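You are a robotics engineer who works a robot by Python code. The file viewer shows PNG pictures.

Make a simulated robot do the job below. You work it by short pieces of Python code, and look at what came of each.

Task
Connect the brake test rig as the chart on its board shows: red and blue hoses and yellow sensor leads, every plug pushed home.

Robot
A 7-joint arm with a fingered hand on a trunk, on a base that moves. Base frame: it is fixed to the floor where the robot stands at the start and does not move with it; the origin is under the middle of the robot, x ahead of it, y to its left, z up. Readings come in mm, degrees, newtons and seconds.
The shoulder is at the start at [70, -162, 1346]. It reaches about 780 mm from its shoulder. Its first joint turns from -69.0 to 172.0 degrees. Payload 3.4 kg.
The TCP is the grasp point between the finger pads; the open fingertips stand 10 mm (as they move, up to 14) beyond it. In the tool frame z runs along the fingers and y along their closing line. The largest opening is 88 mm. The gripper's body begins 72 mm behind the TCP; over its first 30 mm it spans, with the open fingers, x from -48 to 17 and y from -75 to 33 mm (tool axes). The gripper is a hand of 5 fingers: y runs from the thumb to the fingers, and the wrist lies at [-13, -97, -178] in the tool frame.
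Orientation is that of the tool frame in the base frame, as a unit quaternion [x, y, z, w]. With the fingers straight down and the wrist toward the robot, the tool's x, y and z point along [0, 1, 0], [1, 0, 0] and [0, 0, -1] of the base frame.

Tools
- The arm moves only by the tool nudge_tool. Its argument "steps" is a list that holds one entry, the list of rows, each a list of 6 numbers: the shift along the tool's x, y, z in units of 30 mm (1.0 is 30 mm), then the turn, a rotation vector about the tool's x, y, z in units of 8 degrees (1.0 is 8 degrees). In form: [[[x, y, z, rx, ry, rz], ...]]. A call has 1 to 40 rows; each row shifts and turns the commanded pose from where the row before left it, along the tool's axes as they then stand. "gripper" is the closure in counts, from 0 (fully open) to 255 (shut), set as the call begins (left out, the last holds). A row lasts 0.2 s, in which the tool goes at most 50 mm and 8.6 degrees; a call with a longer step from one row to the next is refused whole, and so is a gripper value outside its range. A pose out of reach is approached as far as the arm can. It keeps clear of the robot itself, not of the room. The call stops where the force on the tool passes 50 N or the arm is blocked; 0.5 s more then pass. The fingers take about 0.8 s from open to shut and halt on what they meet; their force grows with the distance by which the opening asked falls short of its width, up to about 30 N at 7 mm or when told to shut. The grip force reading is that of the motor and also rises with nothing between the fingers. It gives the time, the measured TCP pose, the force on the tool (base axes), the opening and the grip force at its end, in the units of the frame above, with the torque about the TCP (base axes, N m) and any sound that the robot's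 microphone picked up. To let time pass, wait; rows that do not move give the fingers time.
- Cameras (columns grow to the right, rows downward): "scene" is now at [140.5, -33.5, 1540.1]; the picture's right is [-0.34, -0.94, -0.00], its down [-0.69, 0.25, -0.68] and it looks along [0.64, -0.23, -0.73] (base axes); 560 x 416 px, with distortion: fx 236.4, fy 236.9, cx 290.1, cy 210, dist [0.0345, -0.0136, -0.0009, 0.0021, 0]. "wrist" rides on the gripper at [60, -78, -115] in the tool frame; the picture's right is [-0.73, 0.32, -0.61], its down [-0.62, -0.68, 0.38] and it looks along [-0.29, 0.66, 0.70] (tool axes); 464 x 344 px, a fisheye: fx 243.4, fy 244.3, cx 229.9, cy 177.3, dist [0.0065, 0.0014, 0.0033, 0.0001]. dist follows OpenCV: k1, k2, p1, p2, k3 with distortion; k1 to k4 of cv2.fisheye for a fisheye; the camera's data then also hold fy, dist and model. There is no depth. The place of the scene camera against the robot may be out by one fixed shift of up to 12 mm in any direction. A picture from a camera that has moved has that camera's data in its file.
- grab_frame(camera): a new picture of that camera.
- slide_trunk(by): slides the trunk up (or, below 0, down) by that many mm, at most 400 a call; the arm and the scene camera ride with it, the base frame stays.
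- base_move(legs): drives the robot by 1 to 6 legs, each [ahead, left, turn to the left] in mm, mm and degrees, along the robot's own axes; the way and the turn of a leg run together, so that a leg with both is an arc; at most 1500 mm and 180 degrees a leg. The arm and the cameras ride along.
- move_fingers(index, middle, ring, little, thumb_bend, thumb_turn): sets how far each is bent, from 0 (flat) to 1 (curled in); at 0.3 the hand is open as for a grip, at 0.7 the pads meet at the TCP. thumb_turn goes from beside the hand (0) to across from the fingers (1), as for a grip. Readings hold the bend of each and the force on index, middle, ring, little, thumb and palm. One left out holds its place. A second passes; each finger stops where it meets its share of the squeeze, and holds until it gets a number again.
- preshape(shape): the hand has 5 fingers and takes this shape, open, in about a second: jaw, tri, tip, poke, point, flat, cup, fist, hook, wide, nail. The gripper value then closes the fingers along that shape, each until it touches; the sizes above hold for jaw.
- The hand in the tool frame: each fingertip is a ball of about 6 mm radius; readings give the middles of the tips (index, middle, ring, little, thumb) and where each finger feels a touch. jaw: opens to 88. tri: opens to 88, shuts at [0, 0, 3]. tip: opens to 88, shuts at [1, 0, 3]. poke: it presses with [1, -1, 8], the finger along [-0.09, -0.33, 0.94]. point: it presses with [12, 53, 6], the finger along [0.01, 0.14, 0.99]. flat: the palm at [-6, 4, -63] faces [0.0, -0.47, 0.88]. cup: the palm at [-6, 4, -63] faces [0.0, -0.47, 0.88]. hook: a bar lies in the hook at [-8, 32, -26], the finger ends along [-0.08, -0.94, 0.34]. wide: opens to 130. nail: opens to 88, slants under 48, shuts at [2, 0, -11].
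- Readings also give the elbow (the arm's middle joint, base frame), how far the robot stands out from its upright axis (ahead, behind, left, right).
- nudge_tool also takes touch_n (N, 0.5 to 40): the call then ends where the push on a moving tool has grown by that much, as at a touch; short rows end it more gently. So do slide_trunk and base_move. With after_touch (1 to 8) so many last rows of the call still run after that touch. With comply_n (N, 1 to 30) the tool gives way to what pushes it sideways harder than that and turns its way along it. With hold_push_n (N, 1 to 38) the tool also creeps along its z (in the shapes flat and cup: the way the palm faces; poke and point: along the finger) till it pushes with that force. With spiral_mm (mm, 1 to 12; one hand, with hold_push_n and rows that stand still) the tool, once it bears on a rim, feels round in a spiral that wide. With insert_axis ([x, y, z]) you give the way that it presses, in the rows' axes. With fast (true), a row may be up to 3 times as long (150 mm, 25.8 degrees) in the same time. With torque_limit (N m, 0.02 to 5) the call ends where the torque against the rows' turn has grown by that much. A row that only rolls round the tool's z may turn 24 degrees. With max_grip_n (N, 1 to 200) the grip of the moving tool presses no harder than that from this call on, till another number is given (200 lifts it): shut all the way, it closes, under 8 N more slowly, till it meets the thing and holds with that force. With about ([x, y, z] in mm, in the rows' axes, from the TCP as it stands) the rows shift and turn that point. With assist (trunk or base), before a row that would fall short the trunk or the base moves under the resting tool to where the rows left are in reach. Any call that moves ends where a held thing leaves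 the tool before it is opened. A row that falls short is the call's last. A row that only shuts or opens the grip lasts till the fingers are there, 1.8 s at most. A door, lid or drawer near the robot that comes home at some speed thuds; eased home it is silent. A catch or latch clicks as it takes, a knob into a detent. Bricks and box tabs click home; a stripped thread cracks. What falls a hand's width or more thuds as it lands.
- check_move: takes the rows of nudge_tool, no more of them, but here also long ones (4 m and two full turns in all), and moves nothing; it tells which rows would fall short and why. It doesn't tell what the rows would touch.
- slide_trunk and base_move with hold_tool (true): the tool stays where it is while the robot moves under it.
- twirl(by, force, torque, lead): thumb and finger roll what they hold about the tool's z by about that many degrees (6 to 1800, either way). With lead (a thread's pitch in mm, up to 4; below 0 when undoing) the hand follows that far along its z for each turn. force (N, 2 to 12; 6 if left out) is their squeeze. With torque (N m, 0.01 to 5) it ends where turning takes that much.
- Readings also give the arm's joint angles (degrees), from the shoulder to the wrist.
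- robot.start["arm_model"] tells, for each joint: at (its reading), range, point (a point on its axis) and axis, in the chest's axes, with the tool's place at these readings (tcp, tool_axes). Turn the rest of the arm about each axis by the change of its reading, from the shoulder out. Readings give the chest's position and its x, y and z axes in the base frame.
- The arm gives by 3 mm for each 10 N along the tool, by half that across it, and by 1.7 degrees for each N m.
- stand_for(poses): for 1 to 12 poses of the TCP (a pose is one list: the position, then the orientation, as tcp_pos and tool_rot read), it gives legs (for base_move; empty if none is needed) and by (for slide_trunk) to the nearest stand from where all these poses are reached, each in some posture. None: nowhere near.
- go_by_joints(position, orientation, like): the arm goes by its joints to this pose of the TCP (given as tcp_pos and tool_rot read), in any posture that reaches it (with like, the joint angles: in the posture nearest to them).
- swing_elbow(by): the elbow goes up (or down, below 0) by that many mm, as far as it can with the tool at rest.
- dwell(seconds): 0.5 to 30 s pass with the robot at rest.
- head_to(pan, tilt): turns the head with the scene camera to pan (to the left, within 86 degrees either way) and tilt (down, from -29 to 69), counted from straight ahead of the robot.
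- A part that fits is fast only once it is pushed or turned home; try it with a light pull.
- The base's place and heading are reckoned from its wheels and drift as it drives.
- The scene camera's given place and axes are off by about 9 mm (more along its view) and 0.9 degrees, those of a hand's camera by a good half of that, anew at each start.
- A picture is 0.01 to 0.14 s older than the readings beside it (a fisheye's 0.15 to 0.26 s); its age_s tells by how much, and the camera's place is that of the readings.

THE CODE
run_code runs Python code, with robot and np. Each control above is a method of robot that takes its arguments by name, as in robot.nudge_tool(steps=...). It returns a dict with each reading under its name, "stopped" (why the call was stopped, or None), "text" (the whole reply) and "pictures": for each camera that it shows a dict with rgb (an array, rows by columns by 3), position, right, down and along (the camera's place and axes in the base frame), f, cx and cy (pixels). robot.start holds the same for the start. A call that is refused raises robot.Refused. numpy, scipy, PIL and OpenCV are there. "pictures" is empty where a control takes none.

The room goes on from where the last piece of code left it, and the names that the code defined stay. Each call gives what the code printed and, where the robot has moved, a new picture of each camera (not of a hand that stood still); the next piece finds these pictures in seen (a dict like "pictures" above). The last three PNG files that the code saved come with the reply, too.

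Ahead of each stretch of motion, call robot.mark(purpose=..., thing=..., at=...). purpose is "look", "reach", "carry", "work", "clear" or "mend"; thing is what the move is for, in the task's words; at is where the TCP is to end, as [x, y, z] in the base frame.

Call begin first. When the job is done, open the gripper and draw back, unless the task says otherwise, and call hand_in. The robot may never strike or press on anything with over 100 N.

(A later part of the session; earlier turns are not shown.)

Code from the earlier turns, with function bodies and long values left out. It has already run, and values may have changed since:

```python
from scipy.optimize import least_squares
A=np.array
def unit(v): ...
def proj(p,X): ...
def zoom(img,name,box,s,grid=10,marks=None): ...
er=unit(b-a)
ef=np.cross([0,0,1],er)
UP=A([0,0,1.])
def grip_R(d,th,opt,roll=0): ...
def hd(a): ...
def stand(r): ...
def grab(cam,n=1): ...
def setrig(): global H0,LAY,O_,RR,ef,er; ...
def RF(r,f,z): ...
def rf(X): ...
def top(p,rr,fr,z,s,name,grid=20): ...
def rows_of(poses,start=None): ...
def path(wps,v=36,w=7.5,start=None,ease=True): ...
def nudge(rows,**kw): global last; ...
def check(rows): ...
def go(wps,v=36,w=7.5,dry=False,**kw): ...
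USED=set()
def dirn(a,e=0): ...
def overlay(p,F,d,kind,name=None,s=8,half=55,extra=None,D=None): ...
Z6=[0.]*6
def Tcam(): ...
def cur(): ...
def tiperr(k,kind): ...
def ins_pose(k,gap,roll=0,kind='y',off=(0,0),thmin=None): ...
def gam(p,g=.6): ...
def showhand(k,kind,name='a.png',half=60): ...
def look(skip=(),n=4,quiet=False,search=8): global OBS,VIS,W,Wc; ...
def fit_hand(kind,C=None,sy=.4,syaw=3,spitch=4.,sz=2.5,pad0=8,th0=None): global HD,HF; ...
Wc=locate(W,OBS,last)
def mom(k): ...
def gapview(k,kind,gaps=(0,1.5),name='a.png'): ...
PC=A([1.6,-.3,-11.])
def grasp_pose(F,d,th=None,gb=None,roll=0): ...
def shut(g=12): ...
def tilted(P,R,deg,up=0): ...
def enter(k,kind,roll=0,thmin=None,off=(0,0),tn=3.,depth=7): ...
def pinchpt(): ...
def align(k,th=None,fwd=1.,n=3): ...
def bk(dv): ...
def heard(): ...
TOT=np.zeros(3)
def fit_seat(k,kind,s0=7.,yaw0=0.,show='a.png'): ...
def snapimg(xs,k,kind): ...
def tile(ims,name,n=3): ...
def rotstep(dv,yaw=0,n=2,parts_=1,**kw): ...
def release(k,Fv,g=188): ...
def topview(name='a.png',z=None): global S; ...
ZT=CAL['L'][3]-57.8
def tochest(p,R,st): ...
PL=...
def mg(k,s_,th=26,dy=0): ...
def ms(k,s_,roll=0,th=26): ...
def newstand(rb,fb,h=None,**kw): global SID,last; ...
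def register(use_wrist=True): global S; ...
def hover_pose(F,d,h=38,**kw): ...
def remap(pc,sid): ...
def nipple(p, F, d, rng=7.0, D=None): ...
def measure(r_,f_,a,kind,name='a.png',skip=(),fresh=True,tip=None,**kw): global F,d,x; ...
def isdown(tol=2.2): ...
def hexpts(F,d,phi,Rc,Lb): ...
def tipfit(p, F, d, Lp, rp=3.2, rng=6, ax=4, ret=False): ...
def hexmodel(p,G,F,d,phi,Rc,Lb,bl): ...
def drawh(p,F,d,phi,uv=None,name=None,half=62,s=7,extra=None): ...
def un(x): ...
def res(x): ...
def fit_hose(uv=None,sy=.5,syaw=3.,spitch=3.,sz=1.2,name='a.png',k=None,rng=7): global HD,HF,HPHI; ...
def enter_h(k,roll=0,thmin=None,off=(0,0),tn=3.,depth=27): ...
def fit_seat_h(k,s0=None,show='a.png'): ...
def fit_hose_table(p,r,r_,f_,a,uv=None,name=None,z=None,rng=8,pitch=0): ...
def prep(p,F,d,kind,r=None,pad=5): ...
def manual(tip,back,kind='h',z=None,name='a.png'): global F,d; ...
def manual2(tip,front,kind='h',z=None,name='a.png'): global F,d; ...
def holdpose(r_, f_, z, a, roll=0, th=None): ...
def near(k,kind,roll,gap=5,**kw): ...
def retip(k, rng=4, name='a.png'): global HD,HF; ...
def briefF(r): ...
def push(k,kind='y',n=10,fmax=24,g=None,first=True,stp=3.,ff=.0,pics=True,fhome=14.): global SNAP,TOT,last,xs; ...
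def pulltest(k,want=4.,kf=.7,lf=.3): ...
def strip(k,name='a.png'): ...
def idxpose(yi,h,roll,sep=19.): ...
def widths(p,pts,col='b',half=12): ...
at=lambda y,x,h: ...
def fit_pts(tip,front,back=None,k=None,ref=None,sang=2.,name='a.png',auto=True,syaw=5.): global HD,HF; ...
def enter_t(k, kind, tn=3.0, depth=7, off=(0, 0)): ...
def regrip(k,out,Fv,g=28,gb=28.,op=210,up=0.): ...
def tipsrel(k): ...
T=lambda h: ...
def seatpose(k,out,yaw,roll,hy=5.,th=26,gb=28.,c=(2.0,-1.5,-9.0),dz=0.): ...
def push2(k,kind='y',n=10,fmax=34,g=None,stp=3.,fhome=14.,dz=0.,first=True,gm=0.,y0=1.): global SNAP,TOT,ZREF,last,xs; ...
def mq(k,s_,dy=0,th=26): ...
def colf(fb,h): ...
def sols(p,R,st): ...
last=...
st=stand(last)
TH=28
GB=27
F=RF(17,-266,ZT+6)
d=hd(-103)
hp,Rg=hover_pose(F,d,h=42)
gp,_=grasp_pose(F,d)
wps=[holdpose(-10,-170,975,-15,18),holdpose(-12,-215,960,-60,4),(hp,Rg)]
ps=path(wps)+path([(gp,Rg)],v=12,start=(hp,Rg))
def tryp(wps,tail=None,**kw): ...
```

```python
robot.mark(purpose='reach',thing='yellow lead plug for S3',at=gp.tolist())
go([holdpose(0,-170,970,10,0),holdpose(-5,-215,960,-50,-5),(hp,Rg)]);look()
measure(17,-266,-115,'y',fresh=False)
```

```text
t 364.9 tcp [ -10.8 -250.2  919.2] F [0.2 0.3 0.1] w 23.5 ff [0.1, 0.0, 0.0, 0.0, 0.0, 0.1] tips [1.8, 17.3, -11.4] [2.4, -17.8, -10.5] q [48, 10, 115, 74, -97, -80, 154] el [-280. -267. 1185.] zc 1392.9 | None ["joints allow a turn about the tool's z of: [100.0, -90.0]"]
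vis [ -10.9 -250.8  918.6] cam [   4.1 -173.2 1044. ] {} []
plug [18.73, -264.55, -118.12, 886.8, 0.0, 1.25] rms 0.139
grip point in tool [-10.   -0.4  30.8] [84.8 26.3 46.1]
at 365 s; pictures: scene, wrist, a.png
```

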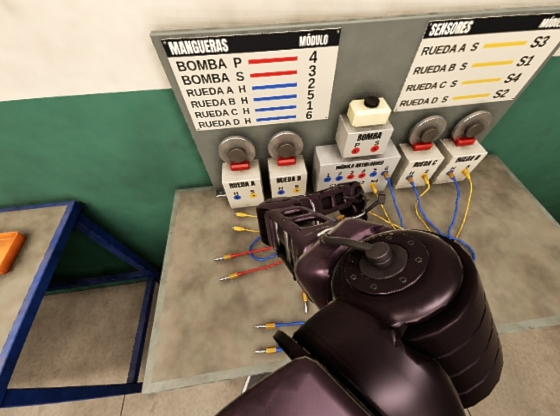

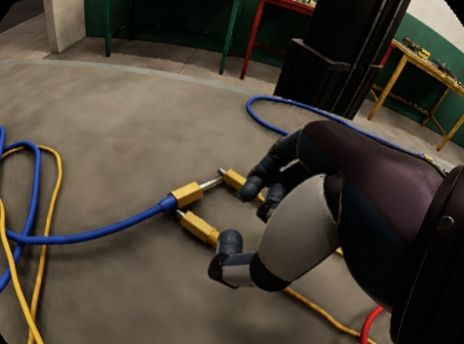

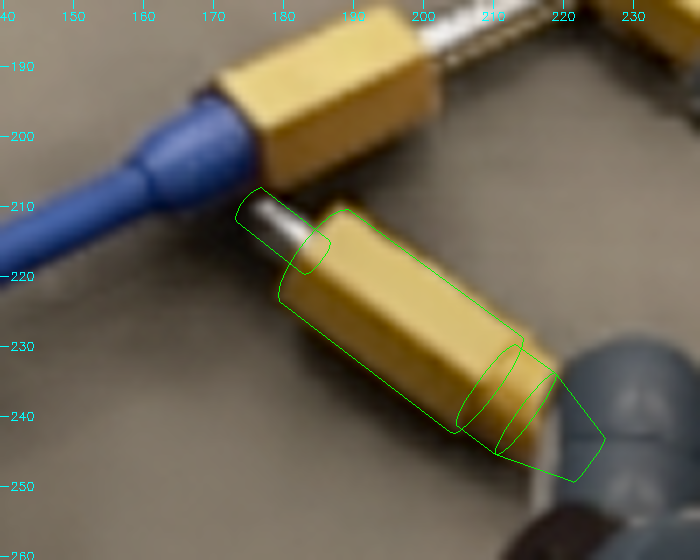

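```python
def descend2(heads,gb=None,tn=3.5,roll=0,dy=0.,th=None):
    B=F-d*(gb or GB)
    for a in heads:
        Rg=grip_R(hd(a),th or TH,'A',roll);gp=B+np.cross(d,UP)*dy-Rg@PC
        ps=path([(gp+UP*14,Rg)],v=6,w=3,ease=False)+[(gp+UP*h,Rg) for h in(9,5,2,0,-2,-4)];rows=rows_of(ps);t=check(rows)
        if t.startswith('every'): print('heading',a);nudge(rows,touch_n=tn);return True
        print(a,t[:150])
    return False
if descend2((-112,-109,-106,-103),gb=28.3):
    ok=isdown();print(ok)
    if ok: shut(15);look(quiet=True);P,R=cur();HF,HD=R.T@(F-P),R.T@d;fit_hand('y',syaw=8,pad0=10);REF=(HF.copy(),HD.copy());showhand('S2','y')
    else: overlay(gam(Wc,.7),F,d,'y','a.png')
```

```text
heading -112
t 367.8 tcp [  -4.4 -251.3  877. ] F [0.2 0.3 1.4] w 23.1 ff [0.0, 0.1, 0.1, 0.0, 0.5, 0.1] tips [1.8, 17.3, -11.4] [2.0, -17.7, -11.8] q [47, 22, 129, 56, -105, -78, 169] el [-221. -253. 1191.] zc 1392.5 | stopped in row 11: the force on the tool changed by as much as was asked; the commanded pose now lies on the row's line, as far along as the tool got ['touch: [-, -, -, -, [-2.2, -19.6, -4.8]]', "joints allow a turn about the tool's z of: [10.0, -180.0]", "stopped in row 11: the force on the tool changed by as much as was asked; the commanded pose now lies on the row's line, as far along as the tool got"]
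tips over bench 6.5 grip point in tool [ 3.1  0.5 -9.7]
True
t 370.4 tcp [  -3.4 -251.3  875.5] F [0.1 0.3 2.1] w 3.6 ff [12.2, 0.0, 0.1, 0.0, 15.0, 0.1] tips [3.1, 4.4, -11.5] [1.9, -12.5, -11.7] q [46, 22, 129, 55, -105, -78, 169] el [-221. -253. 1191.] zc 1392.5 | None ['mean force: [0.98, 0.02, 4.04]', 'touch: [[4.2, 0.9, -8.6], -, -, -, [1.4, -9.8, -9.3]]', "joints allow a turn about the tool's z of: [10.0, -180.0]"]
in hand F [30.6 -7.  -0.7] pitch 16.9 yaw -5.1 pinch [ 2.7 -4.4 -9.2] back 29.4 tip [39.7 -7.8  2. ] bl 1.3 rms 0.15
at 370 s; pictures: scene, wrist, a.png
```

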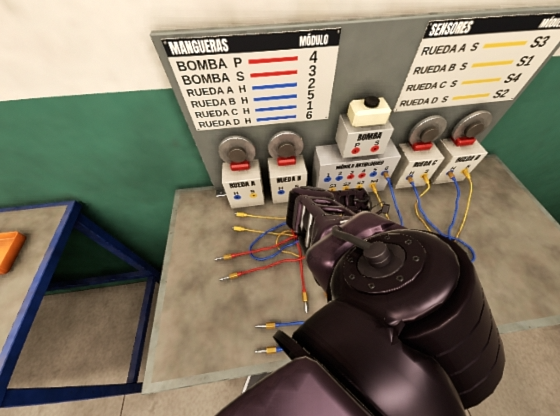

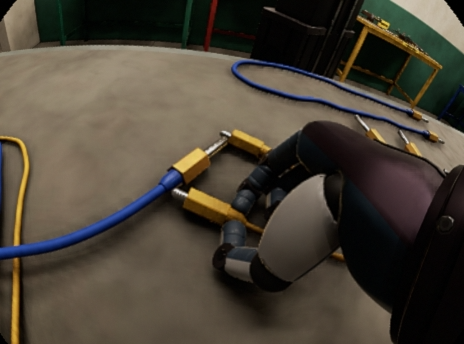

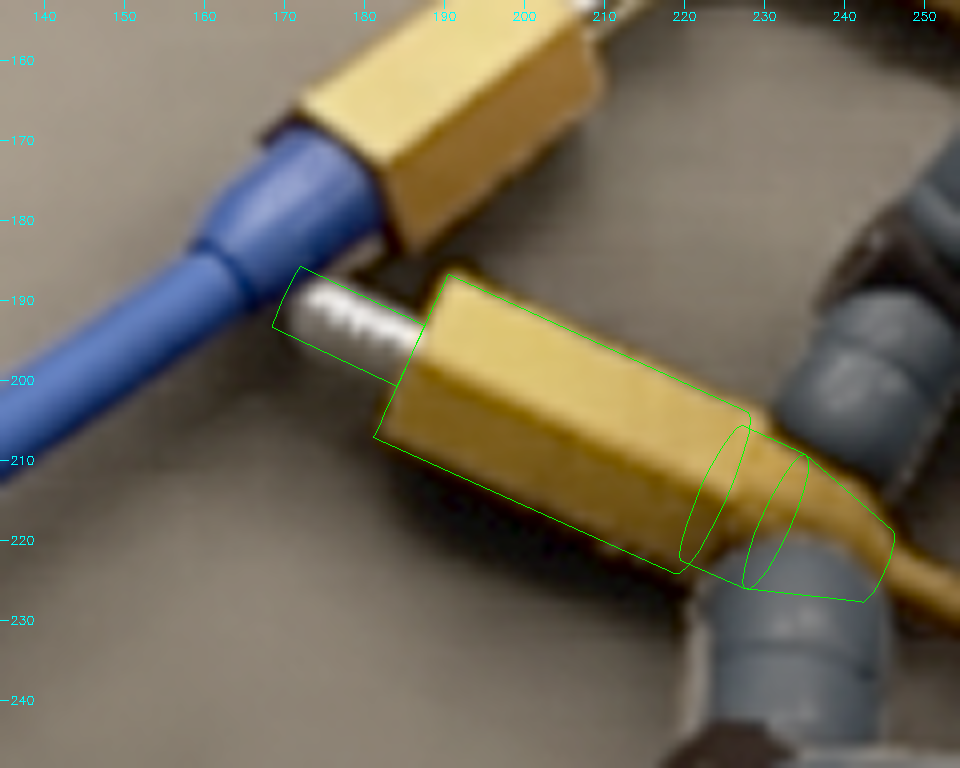

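```python
TH=26;t_=np.radians(23);HD=A([np.cos(t_),0,np.sin(t_)]);HF=A([2.7,-4.,-10.])+HD*28.5;REF=(HF.copy(),HD.copy())
P,R=cur();pt,Rt=ins_pose('S3',15,4,'y',thmin=26)
robot.mark(purpose='carry',thing='yellow lead plug to S3',at=pt.tolist())
ps0=[(P+UP*h-d*h*.2,R) for h in(1,2.2,3.7,6,10)]
ps=ps0+path([holdpose(0,-222,930,-80),holdpose(16,-160,945,-35),holdpose(25,-95,935,-4,3),(pt,Rt)],v=30,w=7.5,start=ps0[-1])
rest=path([(pt+ef*26,Rt)],v=10,start=ps[-1]);t=check(rows_of(ps+rest));print(len(ps),t[:250])
if t.startswith('every'):
    nudge(rows_of(ps)+[Z6]);look();fit_hand('y');tiperr('S3','y');showhand('S3','y')
```

```text
22 every row is in reach
fingertips at the last pose, as now bent (base frame): [[848.0, -301.0, 917.0], [825.0, -288.0, 947.0], [813.0, -280.0, 946.0], [803.0, -275.0, 945.0], [853.0, -285.0, 919.0]]
t 375.4 tcp [ 26.4 -52.2 906.8] F [-1.2  0.8  0.3] w 2.4 ff [11.5, 0.1, 0.0, 0.0, 12.1, 0.1] tips [3.7, 4.4, -11.0] [2.7, -13.8, -11.6] q [41, 11, 108, 72, -42, -32, 39] el [-259. -286. 1162.] zc 1392.3 | None ['touch: [[5.5, 1.6, -9.0], -, -, -, [3.9, -8.5, -10.1]]', "joints allow a turn about the tool's z of: [90.0, -80.0]"]
vis [ 26.2 -51.  904.9] cam [ -44.1  -48.1 1035.4] {'4': [0.0, 0.0], '5': [-0.0, -0.1], 'S1': [-0.0, 0.0]} []
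in hand F [28.9 -1.   2.9] pitch 21.1 yaw 6.3 pinch [ 2.2 -4.2 -7.4] back 28.8 tip [37.7  0.1  6.3] bl 2.1 rms 0.10
tip-socket [1.96, -14.34, -3.12] yaw -6.7 pitch 4.4
at 375 s; pictures: scene, wrist, a.png
```

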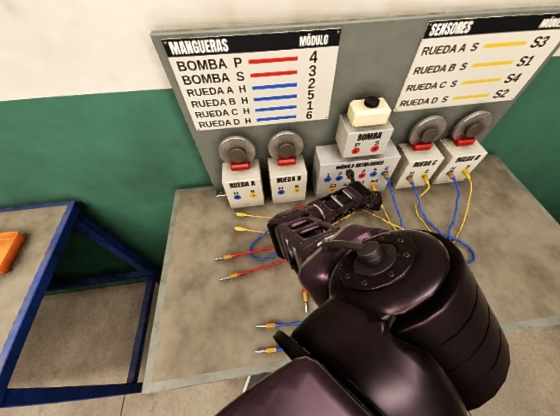

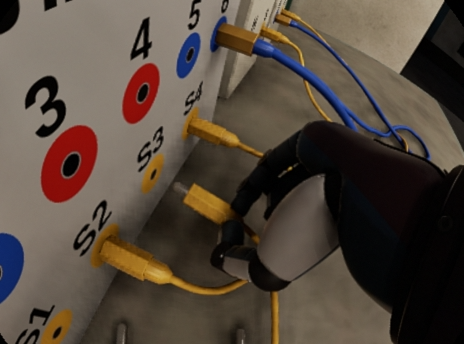

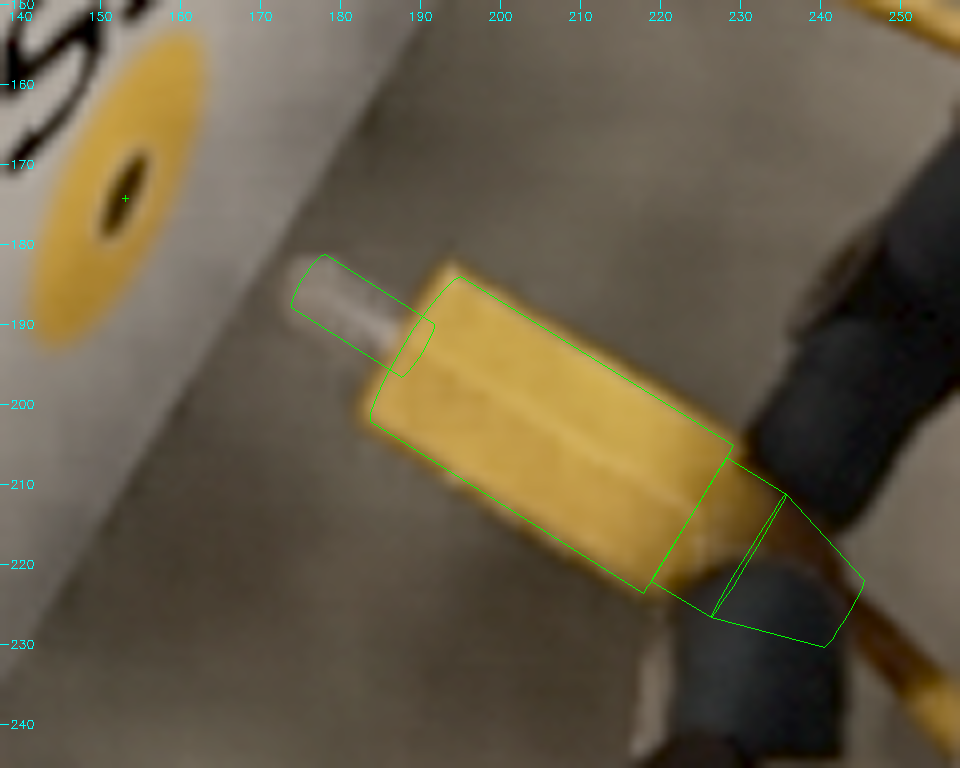

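```python
W8=grab('wrist',10);Wc['rgb']=W8['rgb']
g=Wc['rgb'].astype(float);im=np.clip((g-[60,40,0])*[1.7,2,2.2],0,255).astype(np.uint8)
zoom(im,'a.png',[165,172,255,237],14,10)
c=proj(Wc,RF(*LAY['S2'])-ef*15);zoom(im,'b.png',[c[0]-45,c[1]-32,c[0]+45,c[1]+33],12,10);
```

```text
at 375 s; pictures: a.png, b.png
```

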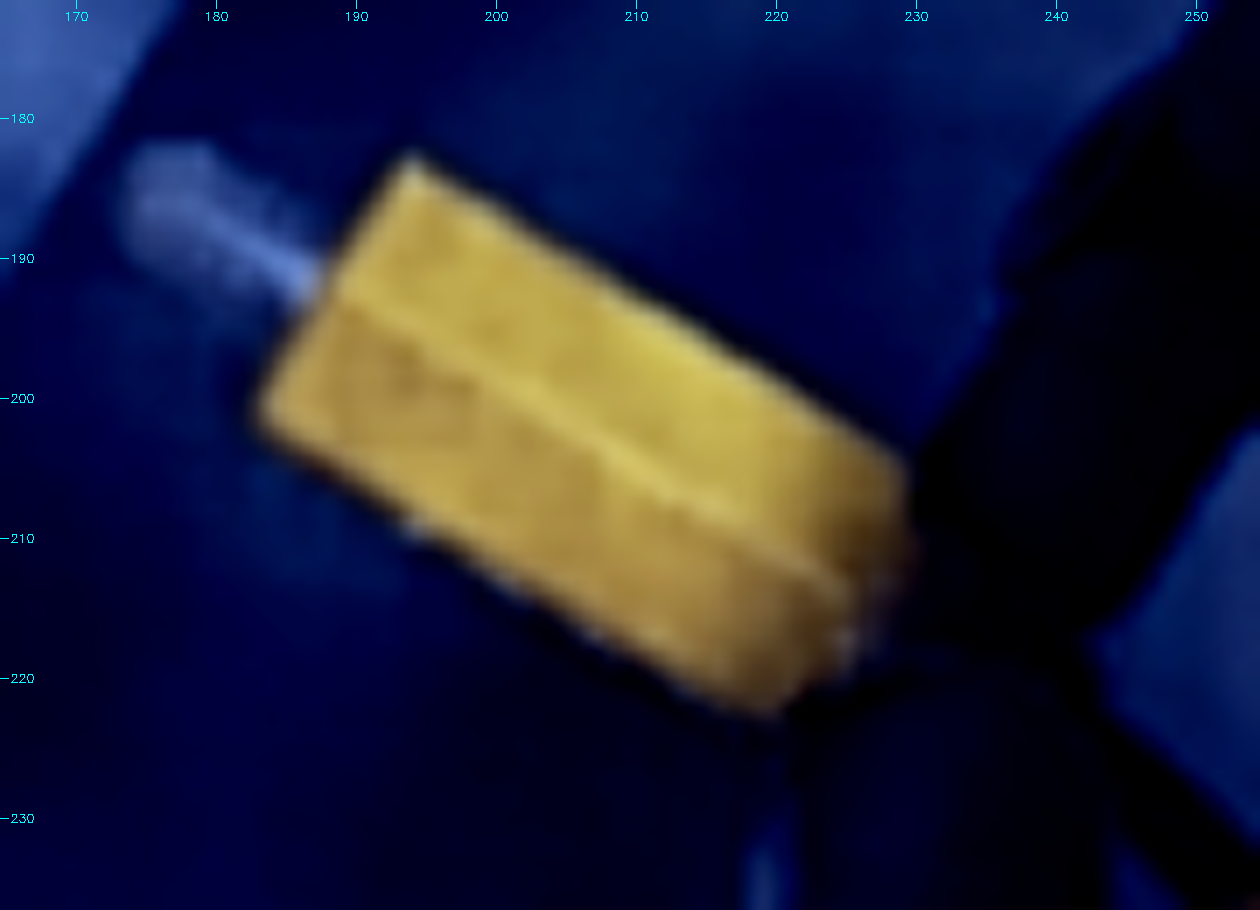

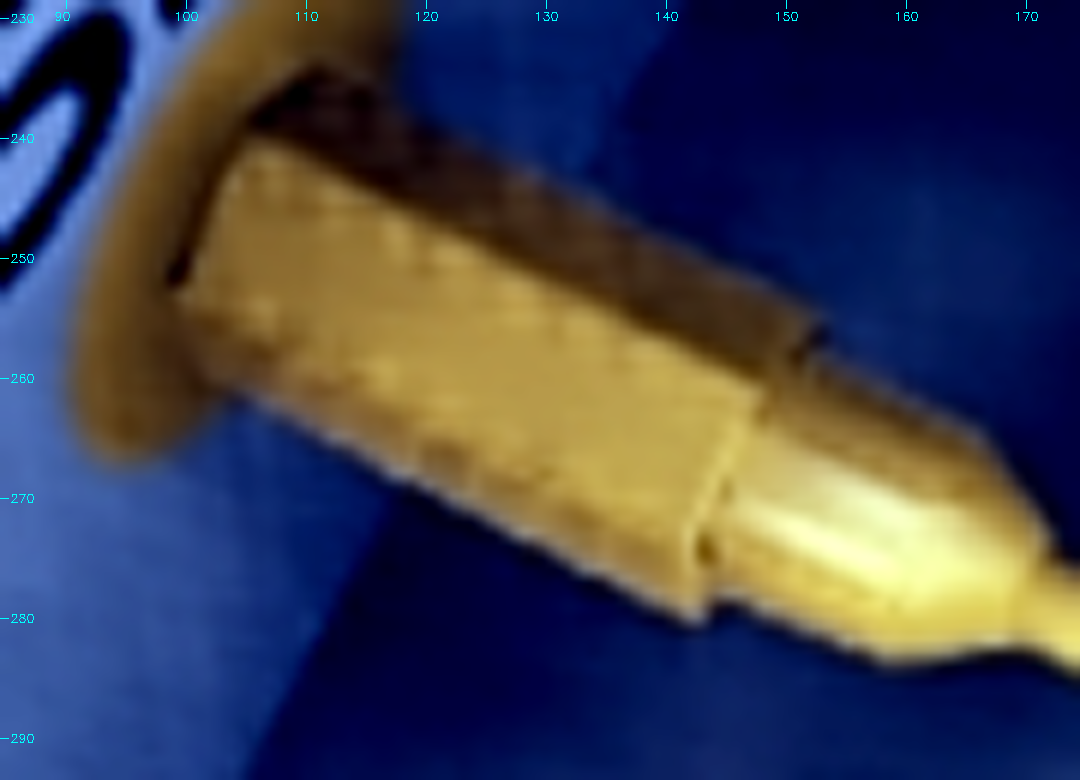

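```python
def fit_y(tip,front,back,sag=None,ssag=.35,p0=20.,sp=6.,k=None,name='a.png'):
    # sag: how many px the front edge bulges toward the tip at the near ridge (camera behind the front face)
    global HF,HD
    P,R=cur();cam=R.T@(Wc['position']-P)
    def un(x):
        t,y=np.radians(x[3]),np.radians(x[4]);return x[:3],A([np.cos(t)*np.cos(y),np.sin(y),np.sin(t)*np.cos(y)])
    ti,tt=A(last['fingertips'][0]),A(last['fingertips'][4]);C=(ti+tt)/2+[-.2,.3,.8];u0=A([-.36,0,.93])
    def res(x):
        f_,d_=un(x);c=f_+d_*((C-f_)@d_);pr=lambda v:proj(Wc,P+R@v);s_=-unit(cam-f_)@d_*6.6*1.78
        return np.r_[(pr(f_+d_*(9.5-2.2))-tip)/.5,(pr(f_)-front)/.4,(pr(f_-d_*23.6)-back)/.6,(c[1]-C[1])/.8,((c-C)@u0)/1.3,x[4]/5.,(x[3]-p0)/sp,[(s_-sag)/ssag] if sag is not None else []]
    o=least_squares(res,np.r_[HF,p0,0]);x=o.x;HF,HD=un(x);c=HF+HD*((C-HF)@HD);cov=np.linalg.inv(o.jac.T@o.jac)
    print('in hand F',HF,'pitch %.1f(+-%.1f) yaw %.1f(+-%.1f)'%(x[3],cov[3,3]**.5,x[4],cov[4,4]**.5),'pinch',c,'back %.1f'%((HF-c)@HD),'tip',HF+HD*9.5,'res',o.fun.round(1))
    if name and k: showhand(k,'y',name)
fit_y((177.2,185.3),(188.4,191.7),(224.6,213.8),sag=.25,k='S3');tiperr('S3','y')
```

```text
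in hand F [31.2 -4.2 -2.1] pitch 15.0(+-1.4) yaw 0.9(+-1.1) pinch [ 2.8 -4.7 -9.6] back 29.4 tip [40.4 -4.   0.4] res [-0.2 -0.5 -0.1  0.5  0.4 -0.3 -0.3  0.7  0.2 -0.8  0.3]
tip-socket [-1.7, -14.53, 3.63] yaw -1.7 pitch 10.9
at 375 s; pictures: a.png
```

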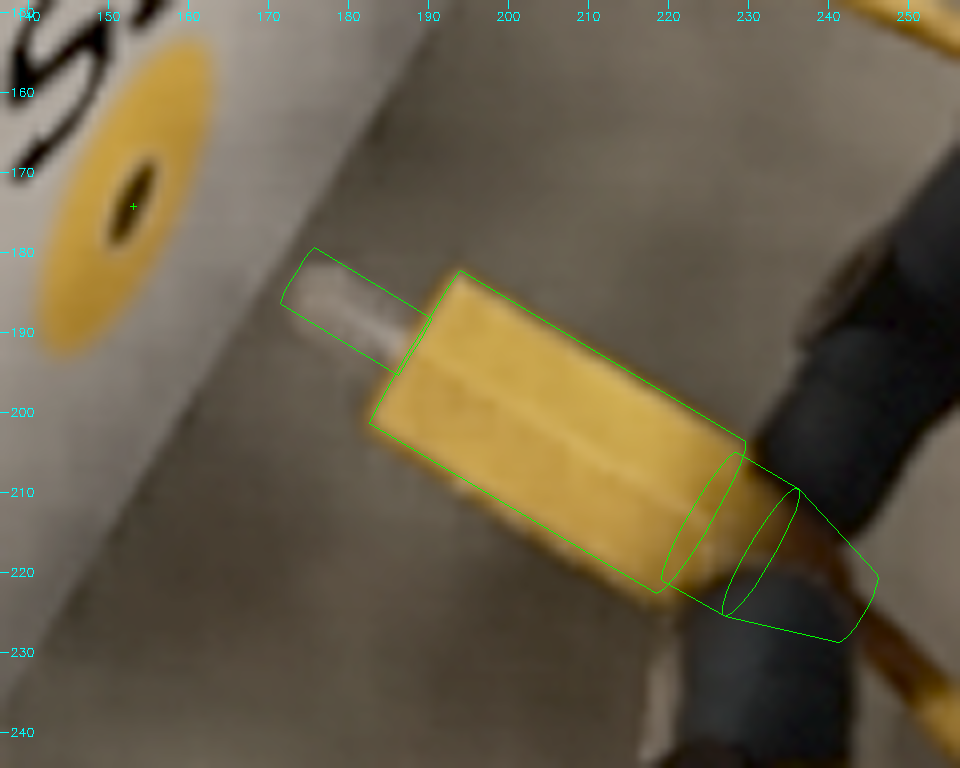

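```python
enter_t('S3','y',tn=3.2,depth=5);mom('S3');look(n=6);tiperr('S3','y');xs=fit_seat('S3','y',8,0);P,R=cur();print('pinch',rf(P+R@pinchpt())-LAY['S3'])
c=proj(Wc,RF(*LAY['S3']));zoom(gam(Wc)['rgb'],'b.png',[c[0]-20,c[1]-25,c[0]+40,c[1]+25],14,10,marks=[c]);
```

```text
tip-socket [-1.7, -14.53, 3.63] yaw -1.7 pitch 10.9
t 378.4 tcp [ 30.1 -34.5 902.1] F [-0.8 -1.5  0.6] w 2.5 ff [11.5, 0.0, 0.1, 0.0, 12.4, 0.0] tips [2.6, 4.1, -9.6] [2.3, -13.2, -12.5] q [42, 14, 109, 66, -48, -30, 44] el [-247. -275. 1169.] zc 1392.3 | stopped in row 11: the force on the tool changed by as much as was asked; the commanded pose now lies on the row's line, as far along as the tool got ['touch: [[3.6, 0.2, -8.7], -, -, -, [4.2, -8.9, -9.8]]', "joints allow a turn about the tool's z of: [70.0, -70.0]", "stopped in row 11: the force on the tool changed by as much as was asked; the commanded pose now lies on the row's line, as far along as the tool got"]
F [-0.8 -1.5  0.6] M about hole [-19.8  -0.9 -35.4]
vis [ 29.8 -34.1 902.3] cam [ -40.6  -31.2 1032.7] {'5': [0.0, 0.0]} []
tip-socket [1.92, 2.41, 1.03] yaw -1.6 pitch 10.9
seat: out 8.8 yaw -3.9 pitch 8.2 (kin yaw 7.2) lat 1.2 grip back 28.0 rms 0.11
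pinch [  0.8 -35.8  -6.3]
at 378 s; pictures: scene, wrist, a.png, b.png
```

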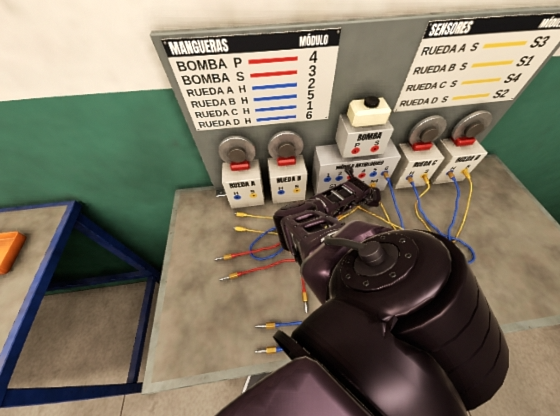

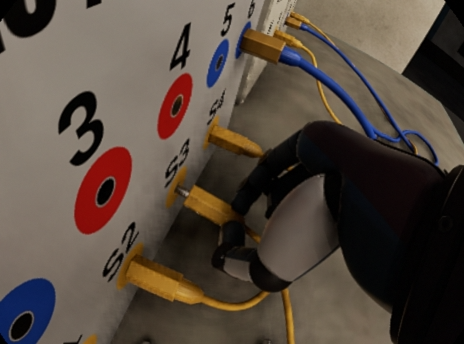

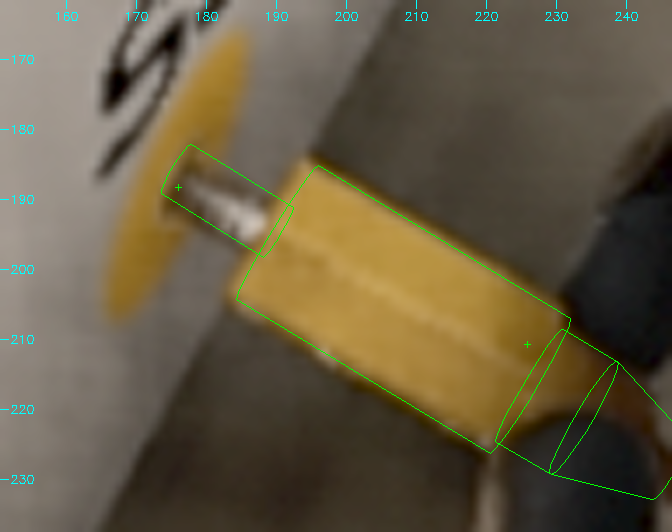

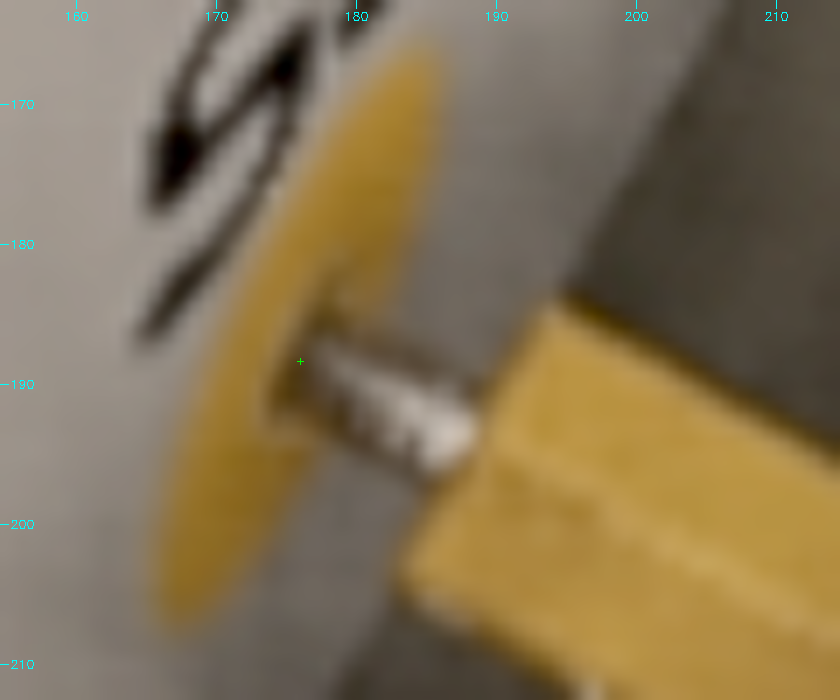

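```python
def push3(k,kind='y',n=14,fmax=31,g=None,stp=3.,fhome=13.,dz=0.,first=True,y0=.5,fd0=16.5,dith=(2.2,-4.4,-1.5,3.7)):
    # rear of the plug steered onto the axis by the picture; if it stalls, the height is varied a little before pushing harder
    global TOT,SNAP,xs,last,ZREF
    Fv,M=mom(k);ims=[];zc=lambda:(cur()[0][2]+last['tcp_pos'][2])/2;dith=list(dith);stall=False
    if first: TOT=np.zeros(3);SNAP=False;ZREF=zc()+dz
    for i in range(n):
        s_=stp[min(i,len(stp)-1)] if isinstance(stp,(list,tuple)) else stp
        v=Wc['position']-RF(*LAY[k]);v=unit(v-ef*(v@ef));lat=np.cross(ef,v);lat*=np.sign(lat@er);ex=0*v
        if SNAP: s_=2.5
        elif stall and dith: a=dith.pop(0);ex=v*a;ZREF+=ex[2];s_=1.;print('vary',a)
        L=xs[0]+28;e=(-dirn(xs[1]-y0,xs[2])*L)@lat;ez=zc()-ZREF+ex[2];fd=1. if kind=='y' or SNAP else .4
        if kind=='h': ez+=np.clip(M[0]/110,-2,2)*(abs(M[0])>70)*1.5;ZREF-=np.clip(M[0]/110,-2,2)*(abs(M[0])>70)*.7
        dv=ef*s_+ex-lat*np.clip(.55*e,-1.5,1.5)-v*np.clip(.55*ez/v[2],-1.4,1.4)+(UP*.24-er*.1)*s_*fd
        kw=dict(gripper=255,max_grip_n=g) if(i==0 and g) else {}
        last=robot.nudge_tool(steps=[[bk(dv),Z6,Z6]],**kw);briefF(last);TOT+=dv;Fv,M=mom(k);was=SNAP;o0=xs[0]
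        look(n=2,quiet=True)
        if kind=='h': xs,im=fit_seat_h(k,None,None)
        else: xs=fit_seat(k,kind,xs[0],0,None);im=snapimg(xs,k,kind)
        ims.append(im)
        if heard(): SNAP=True
        stall=-Fv[1]>fd0 and o0-xs[0]<1.5
        gb=-rf(cur()[0]+cur()[1]@A([2.5,-2,-10.5]))[1]-xs[0]
        if last['stopped'] or -Fv[1]>fmax or (SNAP and -Fv[1]>fhome and (was or xs[0]<1.2)) or np.hypot(M[0],M[2])>330 or abs(xs[1])>7.5 or gb<24.5 or last['finger forces'][4]<3: break
    print('snap',SNAP,'commanded',TOT@RR);tile(ims[-6:],'a.png')
align('S3',fwd=2.2,n=3);look(n=2,quiet=True);xs=fit_seat('S3','y',xs[0],0,None);tipsrel('S3')
push3('S3','y',g=18,dz=.5)
```

```text
pinch off axis [  0.8 -35.8  -6.3] tilt 0
t 379.5 tcp [ 28.4 -32.9 909.6] F [-0.8 -4.6 -0.9] w 2.6 ff [11.9, 0.0, 0.0, 0.0, 11.6, 0.1] tips [2.6, 4.1, -9.6] [2.3, -13.2, -12.5] q [43, 14, 109, 68, -48, -31, 43] el [-252. -274. 1171.] zc 1392.3 | None ['touch: [[5.5, 1.0, -7.8], -, -, -, [3.3, -9.2, -9.5]]', "joints allow a turn about the tool's z of: [70.0, -70.0]"]
seat: out 7.5 yaw -4.2 pitch -3.5 (kin yaw 5.1) lat 0.5 grip back 28.9 rms 0.11
index [  8.3 -36.1  -0.2] thumb [ -8.8 -37.6   3.4] mid [ -0.3 -36.9   1.6]
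F [-0.8 -4.6 -0.9] M about hole [ 25.   -6.3 -12.4]
t 380.3 tcp [ 29.2 -32.6 909.7] w 1.0 ff 19.3 16.3   | F [ 0.1 -7.3 -1.9] M about hole [ 44.8  16.5 -49. ]
seat: out 6.5 yaw -4.3 pitch -4.2 (kin yaw 5.7) lat 0.6 grip back 27.8 rms 0.11
t 381.1 tcp [ 29.9 -30.9 911.3] w 0.9 ff 25.2 16.7   | F [  0.4 -12.1  -2.7] M about hole [  8.7  -4.8 -67.1]
seat: out 5.2 yaw -1.9 pitch -6.8 (kin yaw 7.3) lat 0.5 grip back 28.1 rms 0.11
t 381.8 tcp [ 29.1 -27.  910.3] w 0.9 ff 24.1 16.6  snap | F [  0.7 -11.2  -0.4] M about hole [-31.8 -26.3 -58.8]
seat: out 1.4 yaw -3.7 pitch -4.8 (kin yaw 7.2) lat 0.5 grip back 27.6 rms 0.12
t 382.5 tcp [ 30.2 -27.2 912.3] w 0.9 ff 28.4 17.5   | F [ -1.7 -16.9  -2. ] M about hole [   5.2    2.3 -143.7]
seat: out 0.4 yaw -3.4 pitch -7.0 (kin yaw 6.9) lat 0.3 grip back 28.7 rms 0.12
snap True commanded [ 0.8 11.5  2.5]
at 383 s; pictures: scene, wrist, a.png
```

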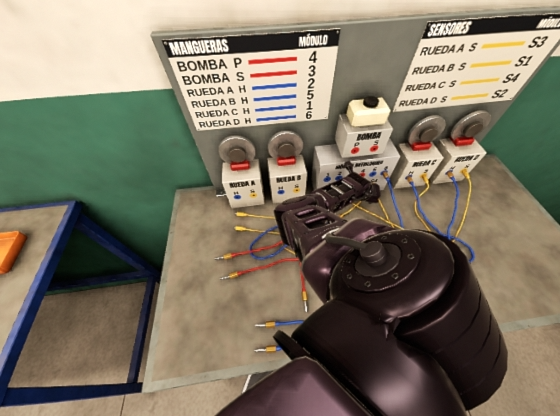

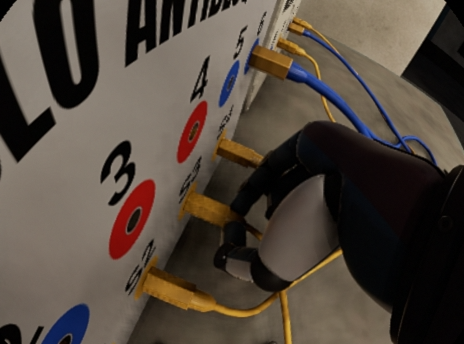

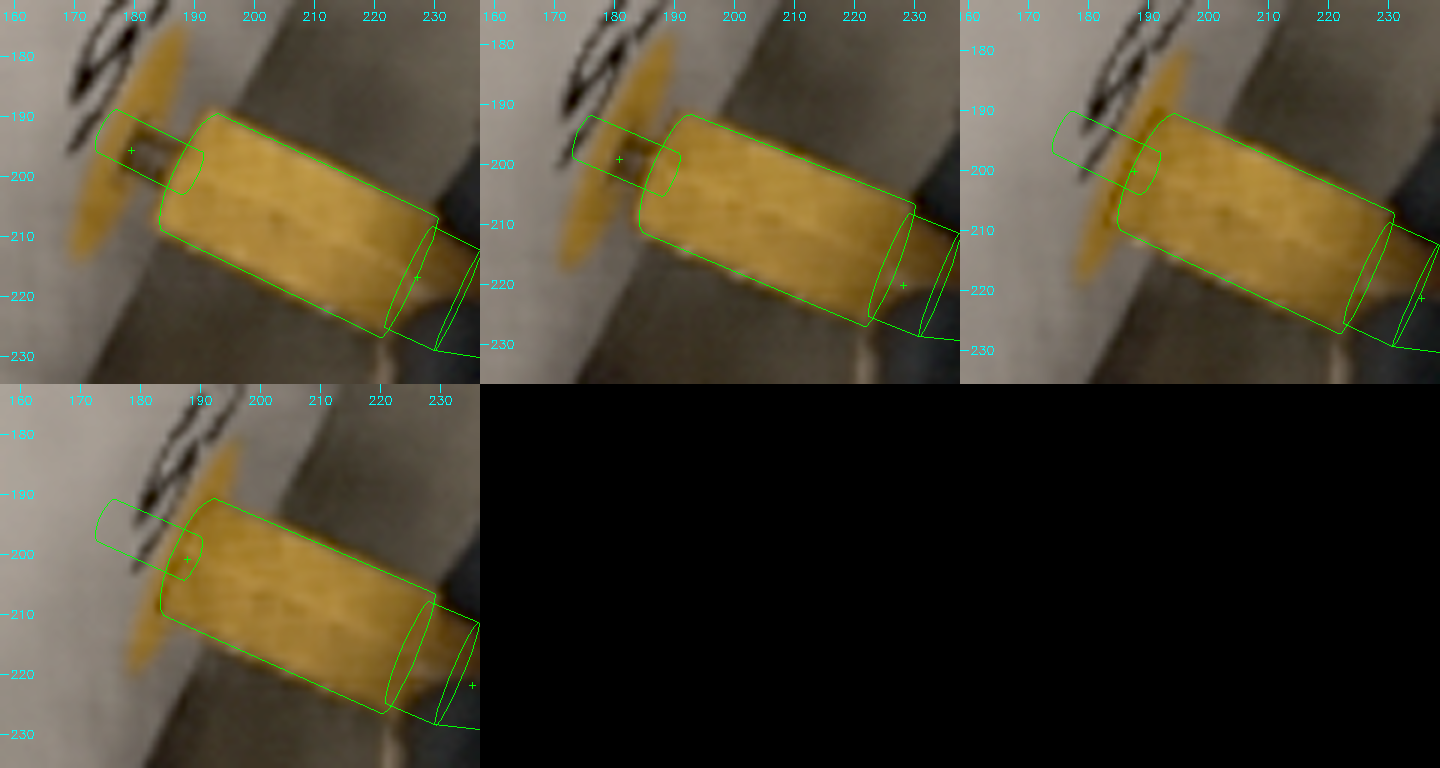

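```python
Fv=pulltest('S3',4.,.66,.3);look(n=4);gapview('S3','y')
GB=28;TH=26;F=RF(-57,-96,ZT+7.3);d=hd(-70);B=F-d*GB
P,R=cur();up=unit(-R[:,2]+ef*(R[:,2]@ef))
def hov(B,a,h=40,dy=-6,back=5,th=None,roll=0):
    Rg=grip_R(hd(a),th or TH,'A',roll);return B+UP*h-hd(a)*back+Rg[:,1]*dy-Rg@PC,Rg
hp,Rg=hov(B,-56)
wps=[(P+up*24-ef*14,R),holdpose(-5,-100,955,-14),holdpose(-55,-118,945,-42),(hp,Rg)]
tryp(wps,[hov(B,-60,0,0,0)],v=30)
```

```text
F [ -1.7 -16.9  -2. ] M about hole [  -6.6    0.5 -117.8]
t 383.9 tcp [ 28.  -30.6 909.9] F [-0.6  7.7 -0.3] w 0.0 ff [15.2, 0.1, 0.0, 0.1, 15.5, 0.0] tips [3.4, 3.8, -8.7] [3.4, -11.5, -11.1] q [43, 14, 109, 68, -48, -31, 42] el [-255. -271. 1170.] zc 1391.8 | None ['mean force: [6.61, -2.61, -0.3]', 'touch: [[4.9, 0.6, -5.4], -, -, -, [5.2, -9.5, -6.9]]', "joints allow a turn about the tool's z of: [70.0, -70.0]"]
F [-0.3  7.4 -0.3] M about hole [15.6 -9.3  3.3]
vis [ 27.3 -30.4 910.5] cam [ -42.9  -27.2 1041. ] {'4': [0.1, -0.0], '5': [-0.1, 0.0]} []
10 every row is in reach
at 384 s; pictures: scene, wrist, a.png
```

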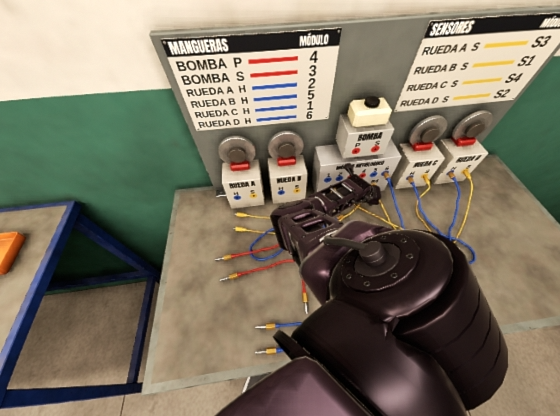

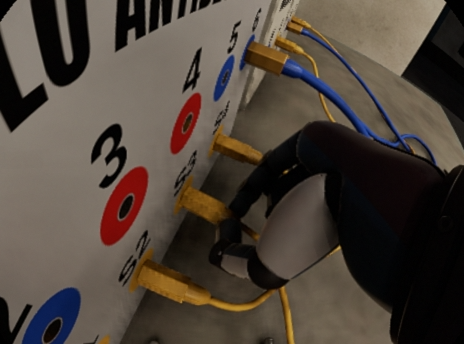

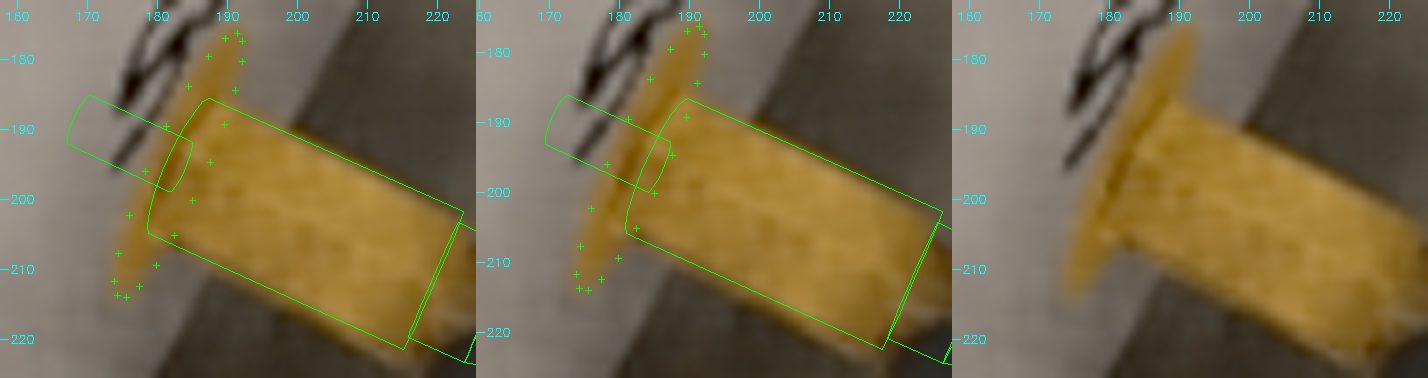

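```python
robot.mark(purpose='work',thing='press the plug in S3 home after the pull',at=(cur()[0]+ef*3).tolist())
nudge([bk(ef*5),bk(ef*5+UP*.5),bk(ef*3+UP*.5),Z6,Z6]);Fv,_=mom('S3');look(n=5);gapview('S3','y')
```

```text
t 385.2 tcp [ 29.9 -27.1 912.1] F [ -0.9 -13.2  -1.5] w 0.8 ff [21.5, 0.1, 0.0, 0.0, 17.9, 0.0] tips [3.7, 4.5, -10.3] [1.7, -12.9, -10.9] q [43, 16, 109, 65, -51, -30, 45] el [-248. -269. 1177.] zc 1393.4 | None ['mean force: [-11.44, 5.05, -0.94]', 'touch: [[4.0, 1.2, -5.5], -, -, -, [4.1, -9.5, -7.3]]', "joints allow a turn about the tool's z of: [60.0, -70.0]"]
F [ -0.7 -12.8  -1.2] M about hole [ 14.3  58.8 -82.8]
vis [ 29.2 -26.9 911.8] cam [ -40.9  -23.6 1042.4] {'4': [0.0, 0.0], '5': [-0.0, -0.0]} []
at 385 s; pictures: scene, wrist, a.png
```

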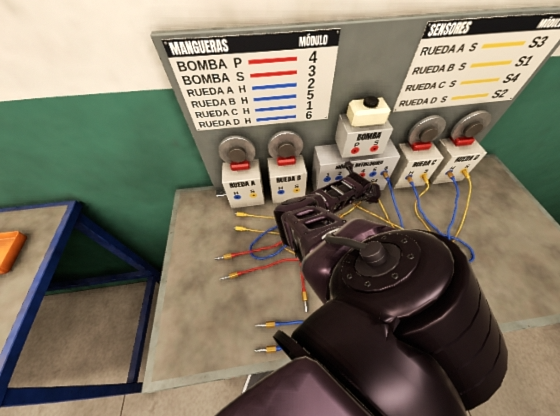

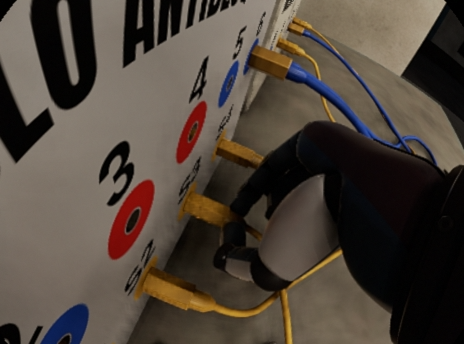

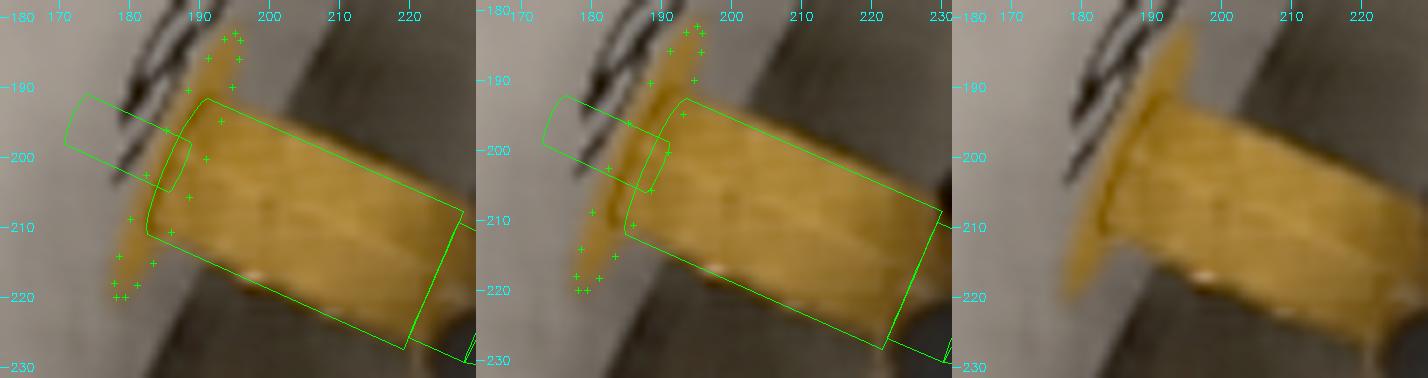

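```python
def release(k,Fv,g=188):
    robot.mark(purpose='clear',thing='plug in '+k,at=(cur()[0]+UP*30-ef*20).tolist())
    if Fv[1]>0: nudge([bk(ef*Fv[1]*.45),Z6],gripper=g)
    else: nudge([bk(ef*Fv[1]*.35),bk(ef*Fv[1]*.2)]);nudge([Z6],gripper=g)
    USED.add(k)
release('S3',Fv,188);P,R=cur();wps[0]=(P+up*24-ef*14,R)
robot.mark(purpose='reach',thing='blue hose plug for B H',at=hov(B,-60,0,0,0)[0].tolist())
go(wps,v=30);look();F,d,x=fit_hose_table(Wc,last,-57,-96,-70,name='a.png');P,R=cur();print('grip point in tool',R.T@(F-d*GB-P),R.T@d*100)
top(gam(Wc,.7),(-220,100),(-260,0),ZT+5,3.5,'b.png',20);
```

```text
t 386.4 tcp [ 29.1 -28.1 912. ] F [ 0.6 -0.3 -0.4] w 0.9 ff [8.6, 0.1, 0.1, 0.0, 7.9, 0.0] tips [3.7, 4.5, -10.3] [2.9, -13.8, -11.4] q [43, 15, 109, 67, -49, -31, 43] el [-250. -268. 1172.] zc 1392.3 | None ['touch: [[3.3, 1.2, -6.8], -, -, -, [3.4, -9.3, -9.7]]', "joints allow a turn about the tool's z of: [70.0, -70.0]"]
t 387.8 tcp [ 27.7 -28.8 912. ] F [-0.3  1.2 -0.1] w 24.0 ff [0.0, 0.0, 0.0, 0.0, 0.0, 0.1] tips [1.6, 18.2, -9.5] [1.6, -17.7, -11.4] q [43, 15, 109, 67, -49, -31, 43] el [-253. -271. 1176.] zc 1392.3 | None ['mean force: [0.05, -0.37, 0.14]', "joints allow a turn about the tool's z of: [70.0, -70.0]"]
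t 390.3 tcp [ -87.6 -101.9  917.9] F [-0.   0.1 -0.5] w 23.2 ff [0.1, 0.1, 0.0, 0.0, 0.0, 0.1] tips [1.6, 18.2, -9.5] [1.1, -18.2, -12.3] q [55, 3, 108, 61, -114, -62, 143] el [-333. -268. 1212.] zc 1392.9 | None ["joints allow a turn about the tool's z of: [140.0, -360.0]"]
vis [ -86.5 -101.4  918.1] cam [-128.3  -34.7 1043.7] {'5': [-0.0, -0.0], 'S1': [0.0, 0.0]} []
hose plug [-55.89, -94.69, -67.07, 2.18, 22.61] uv [160.9 193.2] tip res [-0.3 -2.8]
grip point in tool [-11.6   6.2  27.7] [88.2 19.4 43. ]
at 390 s; pictures: scene, wrist, a.png, b.png
```

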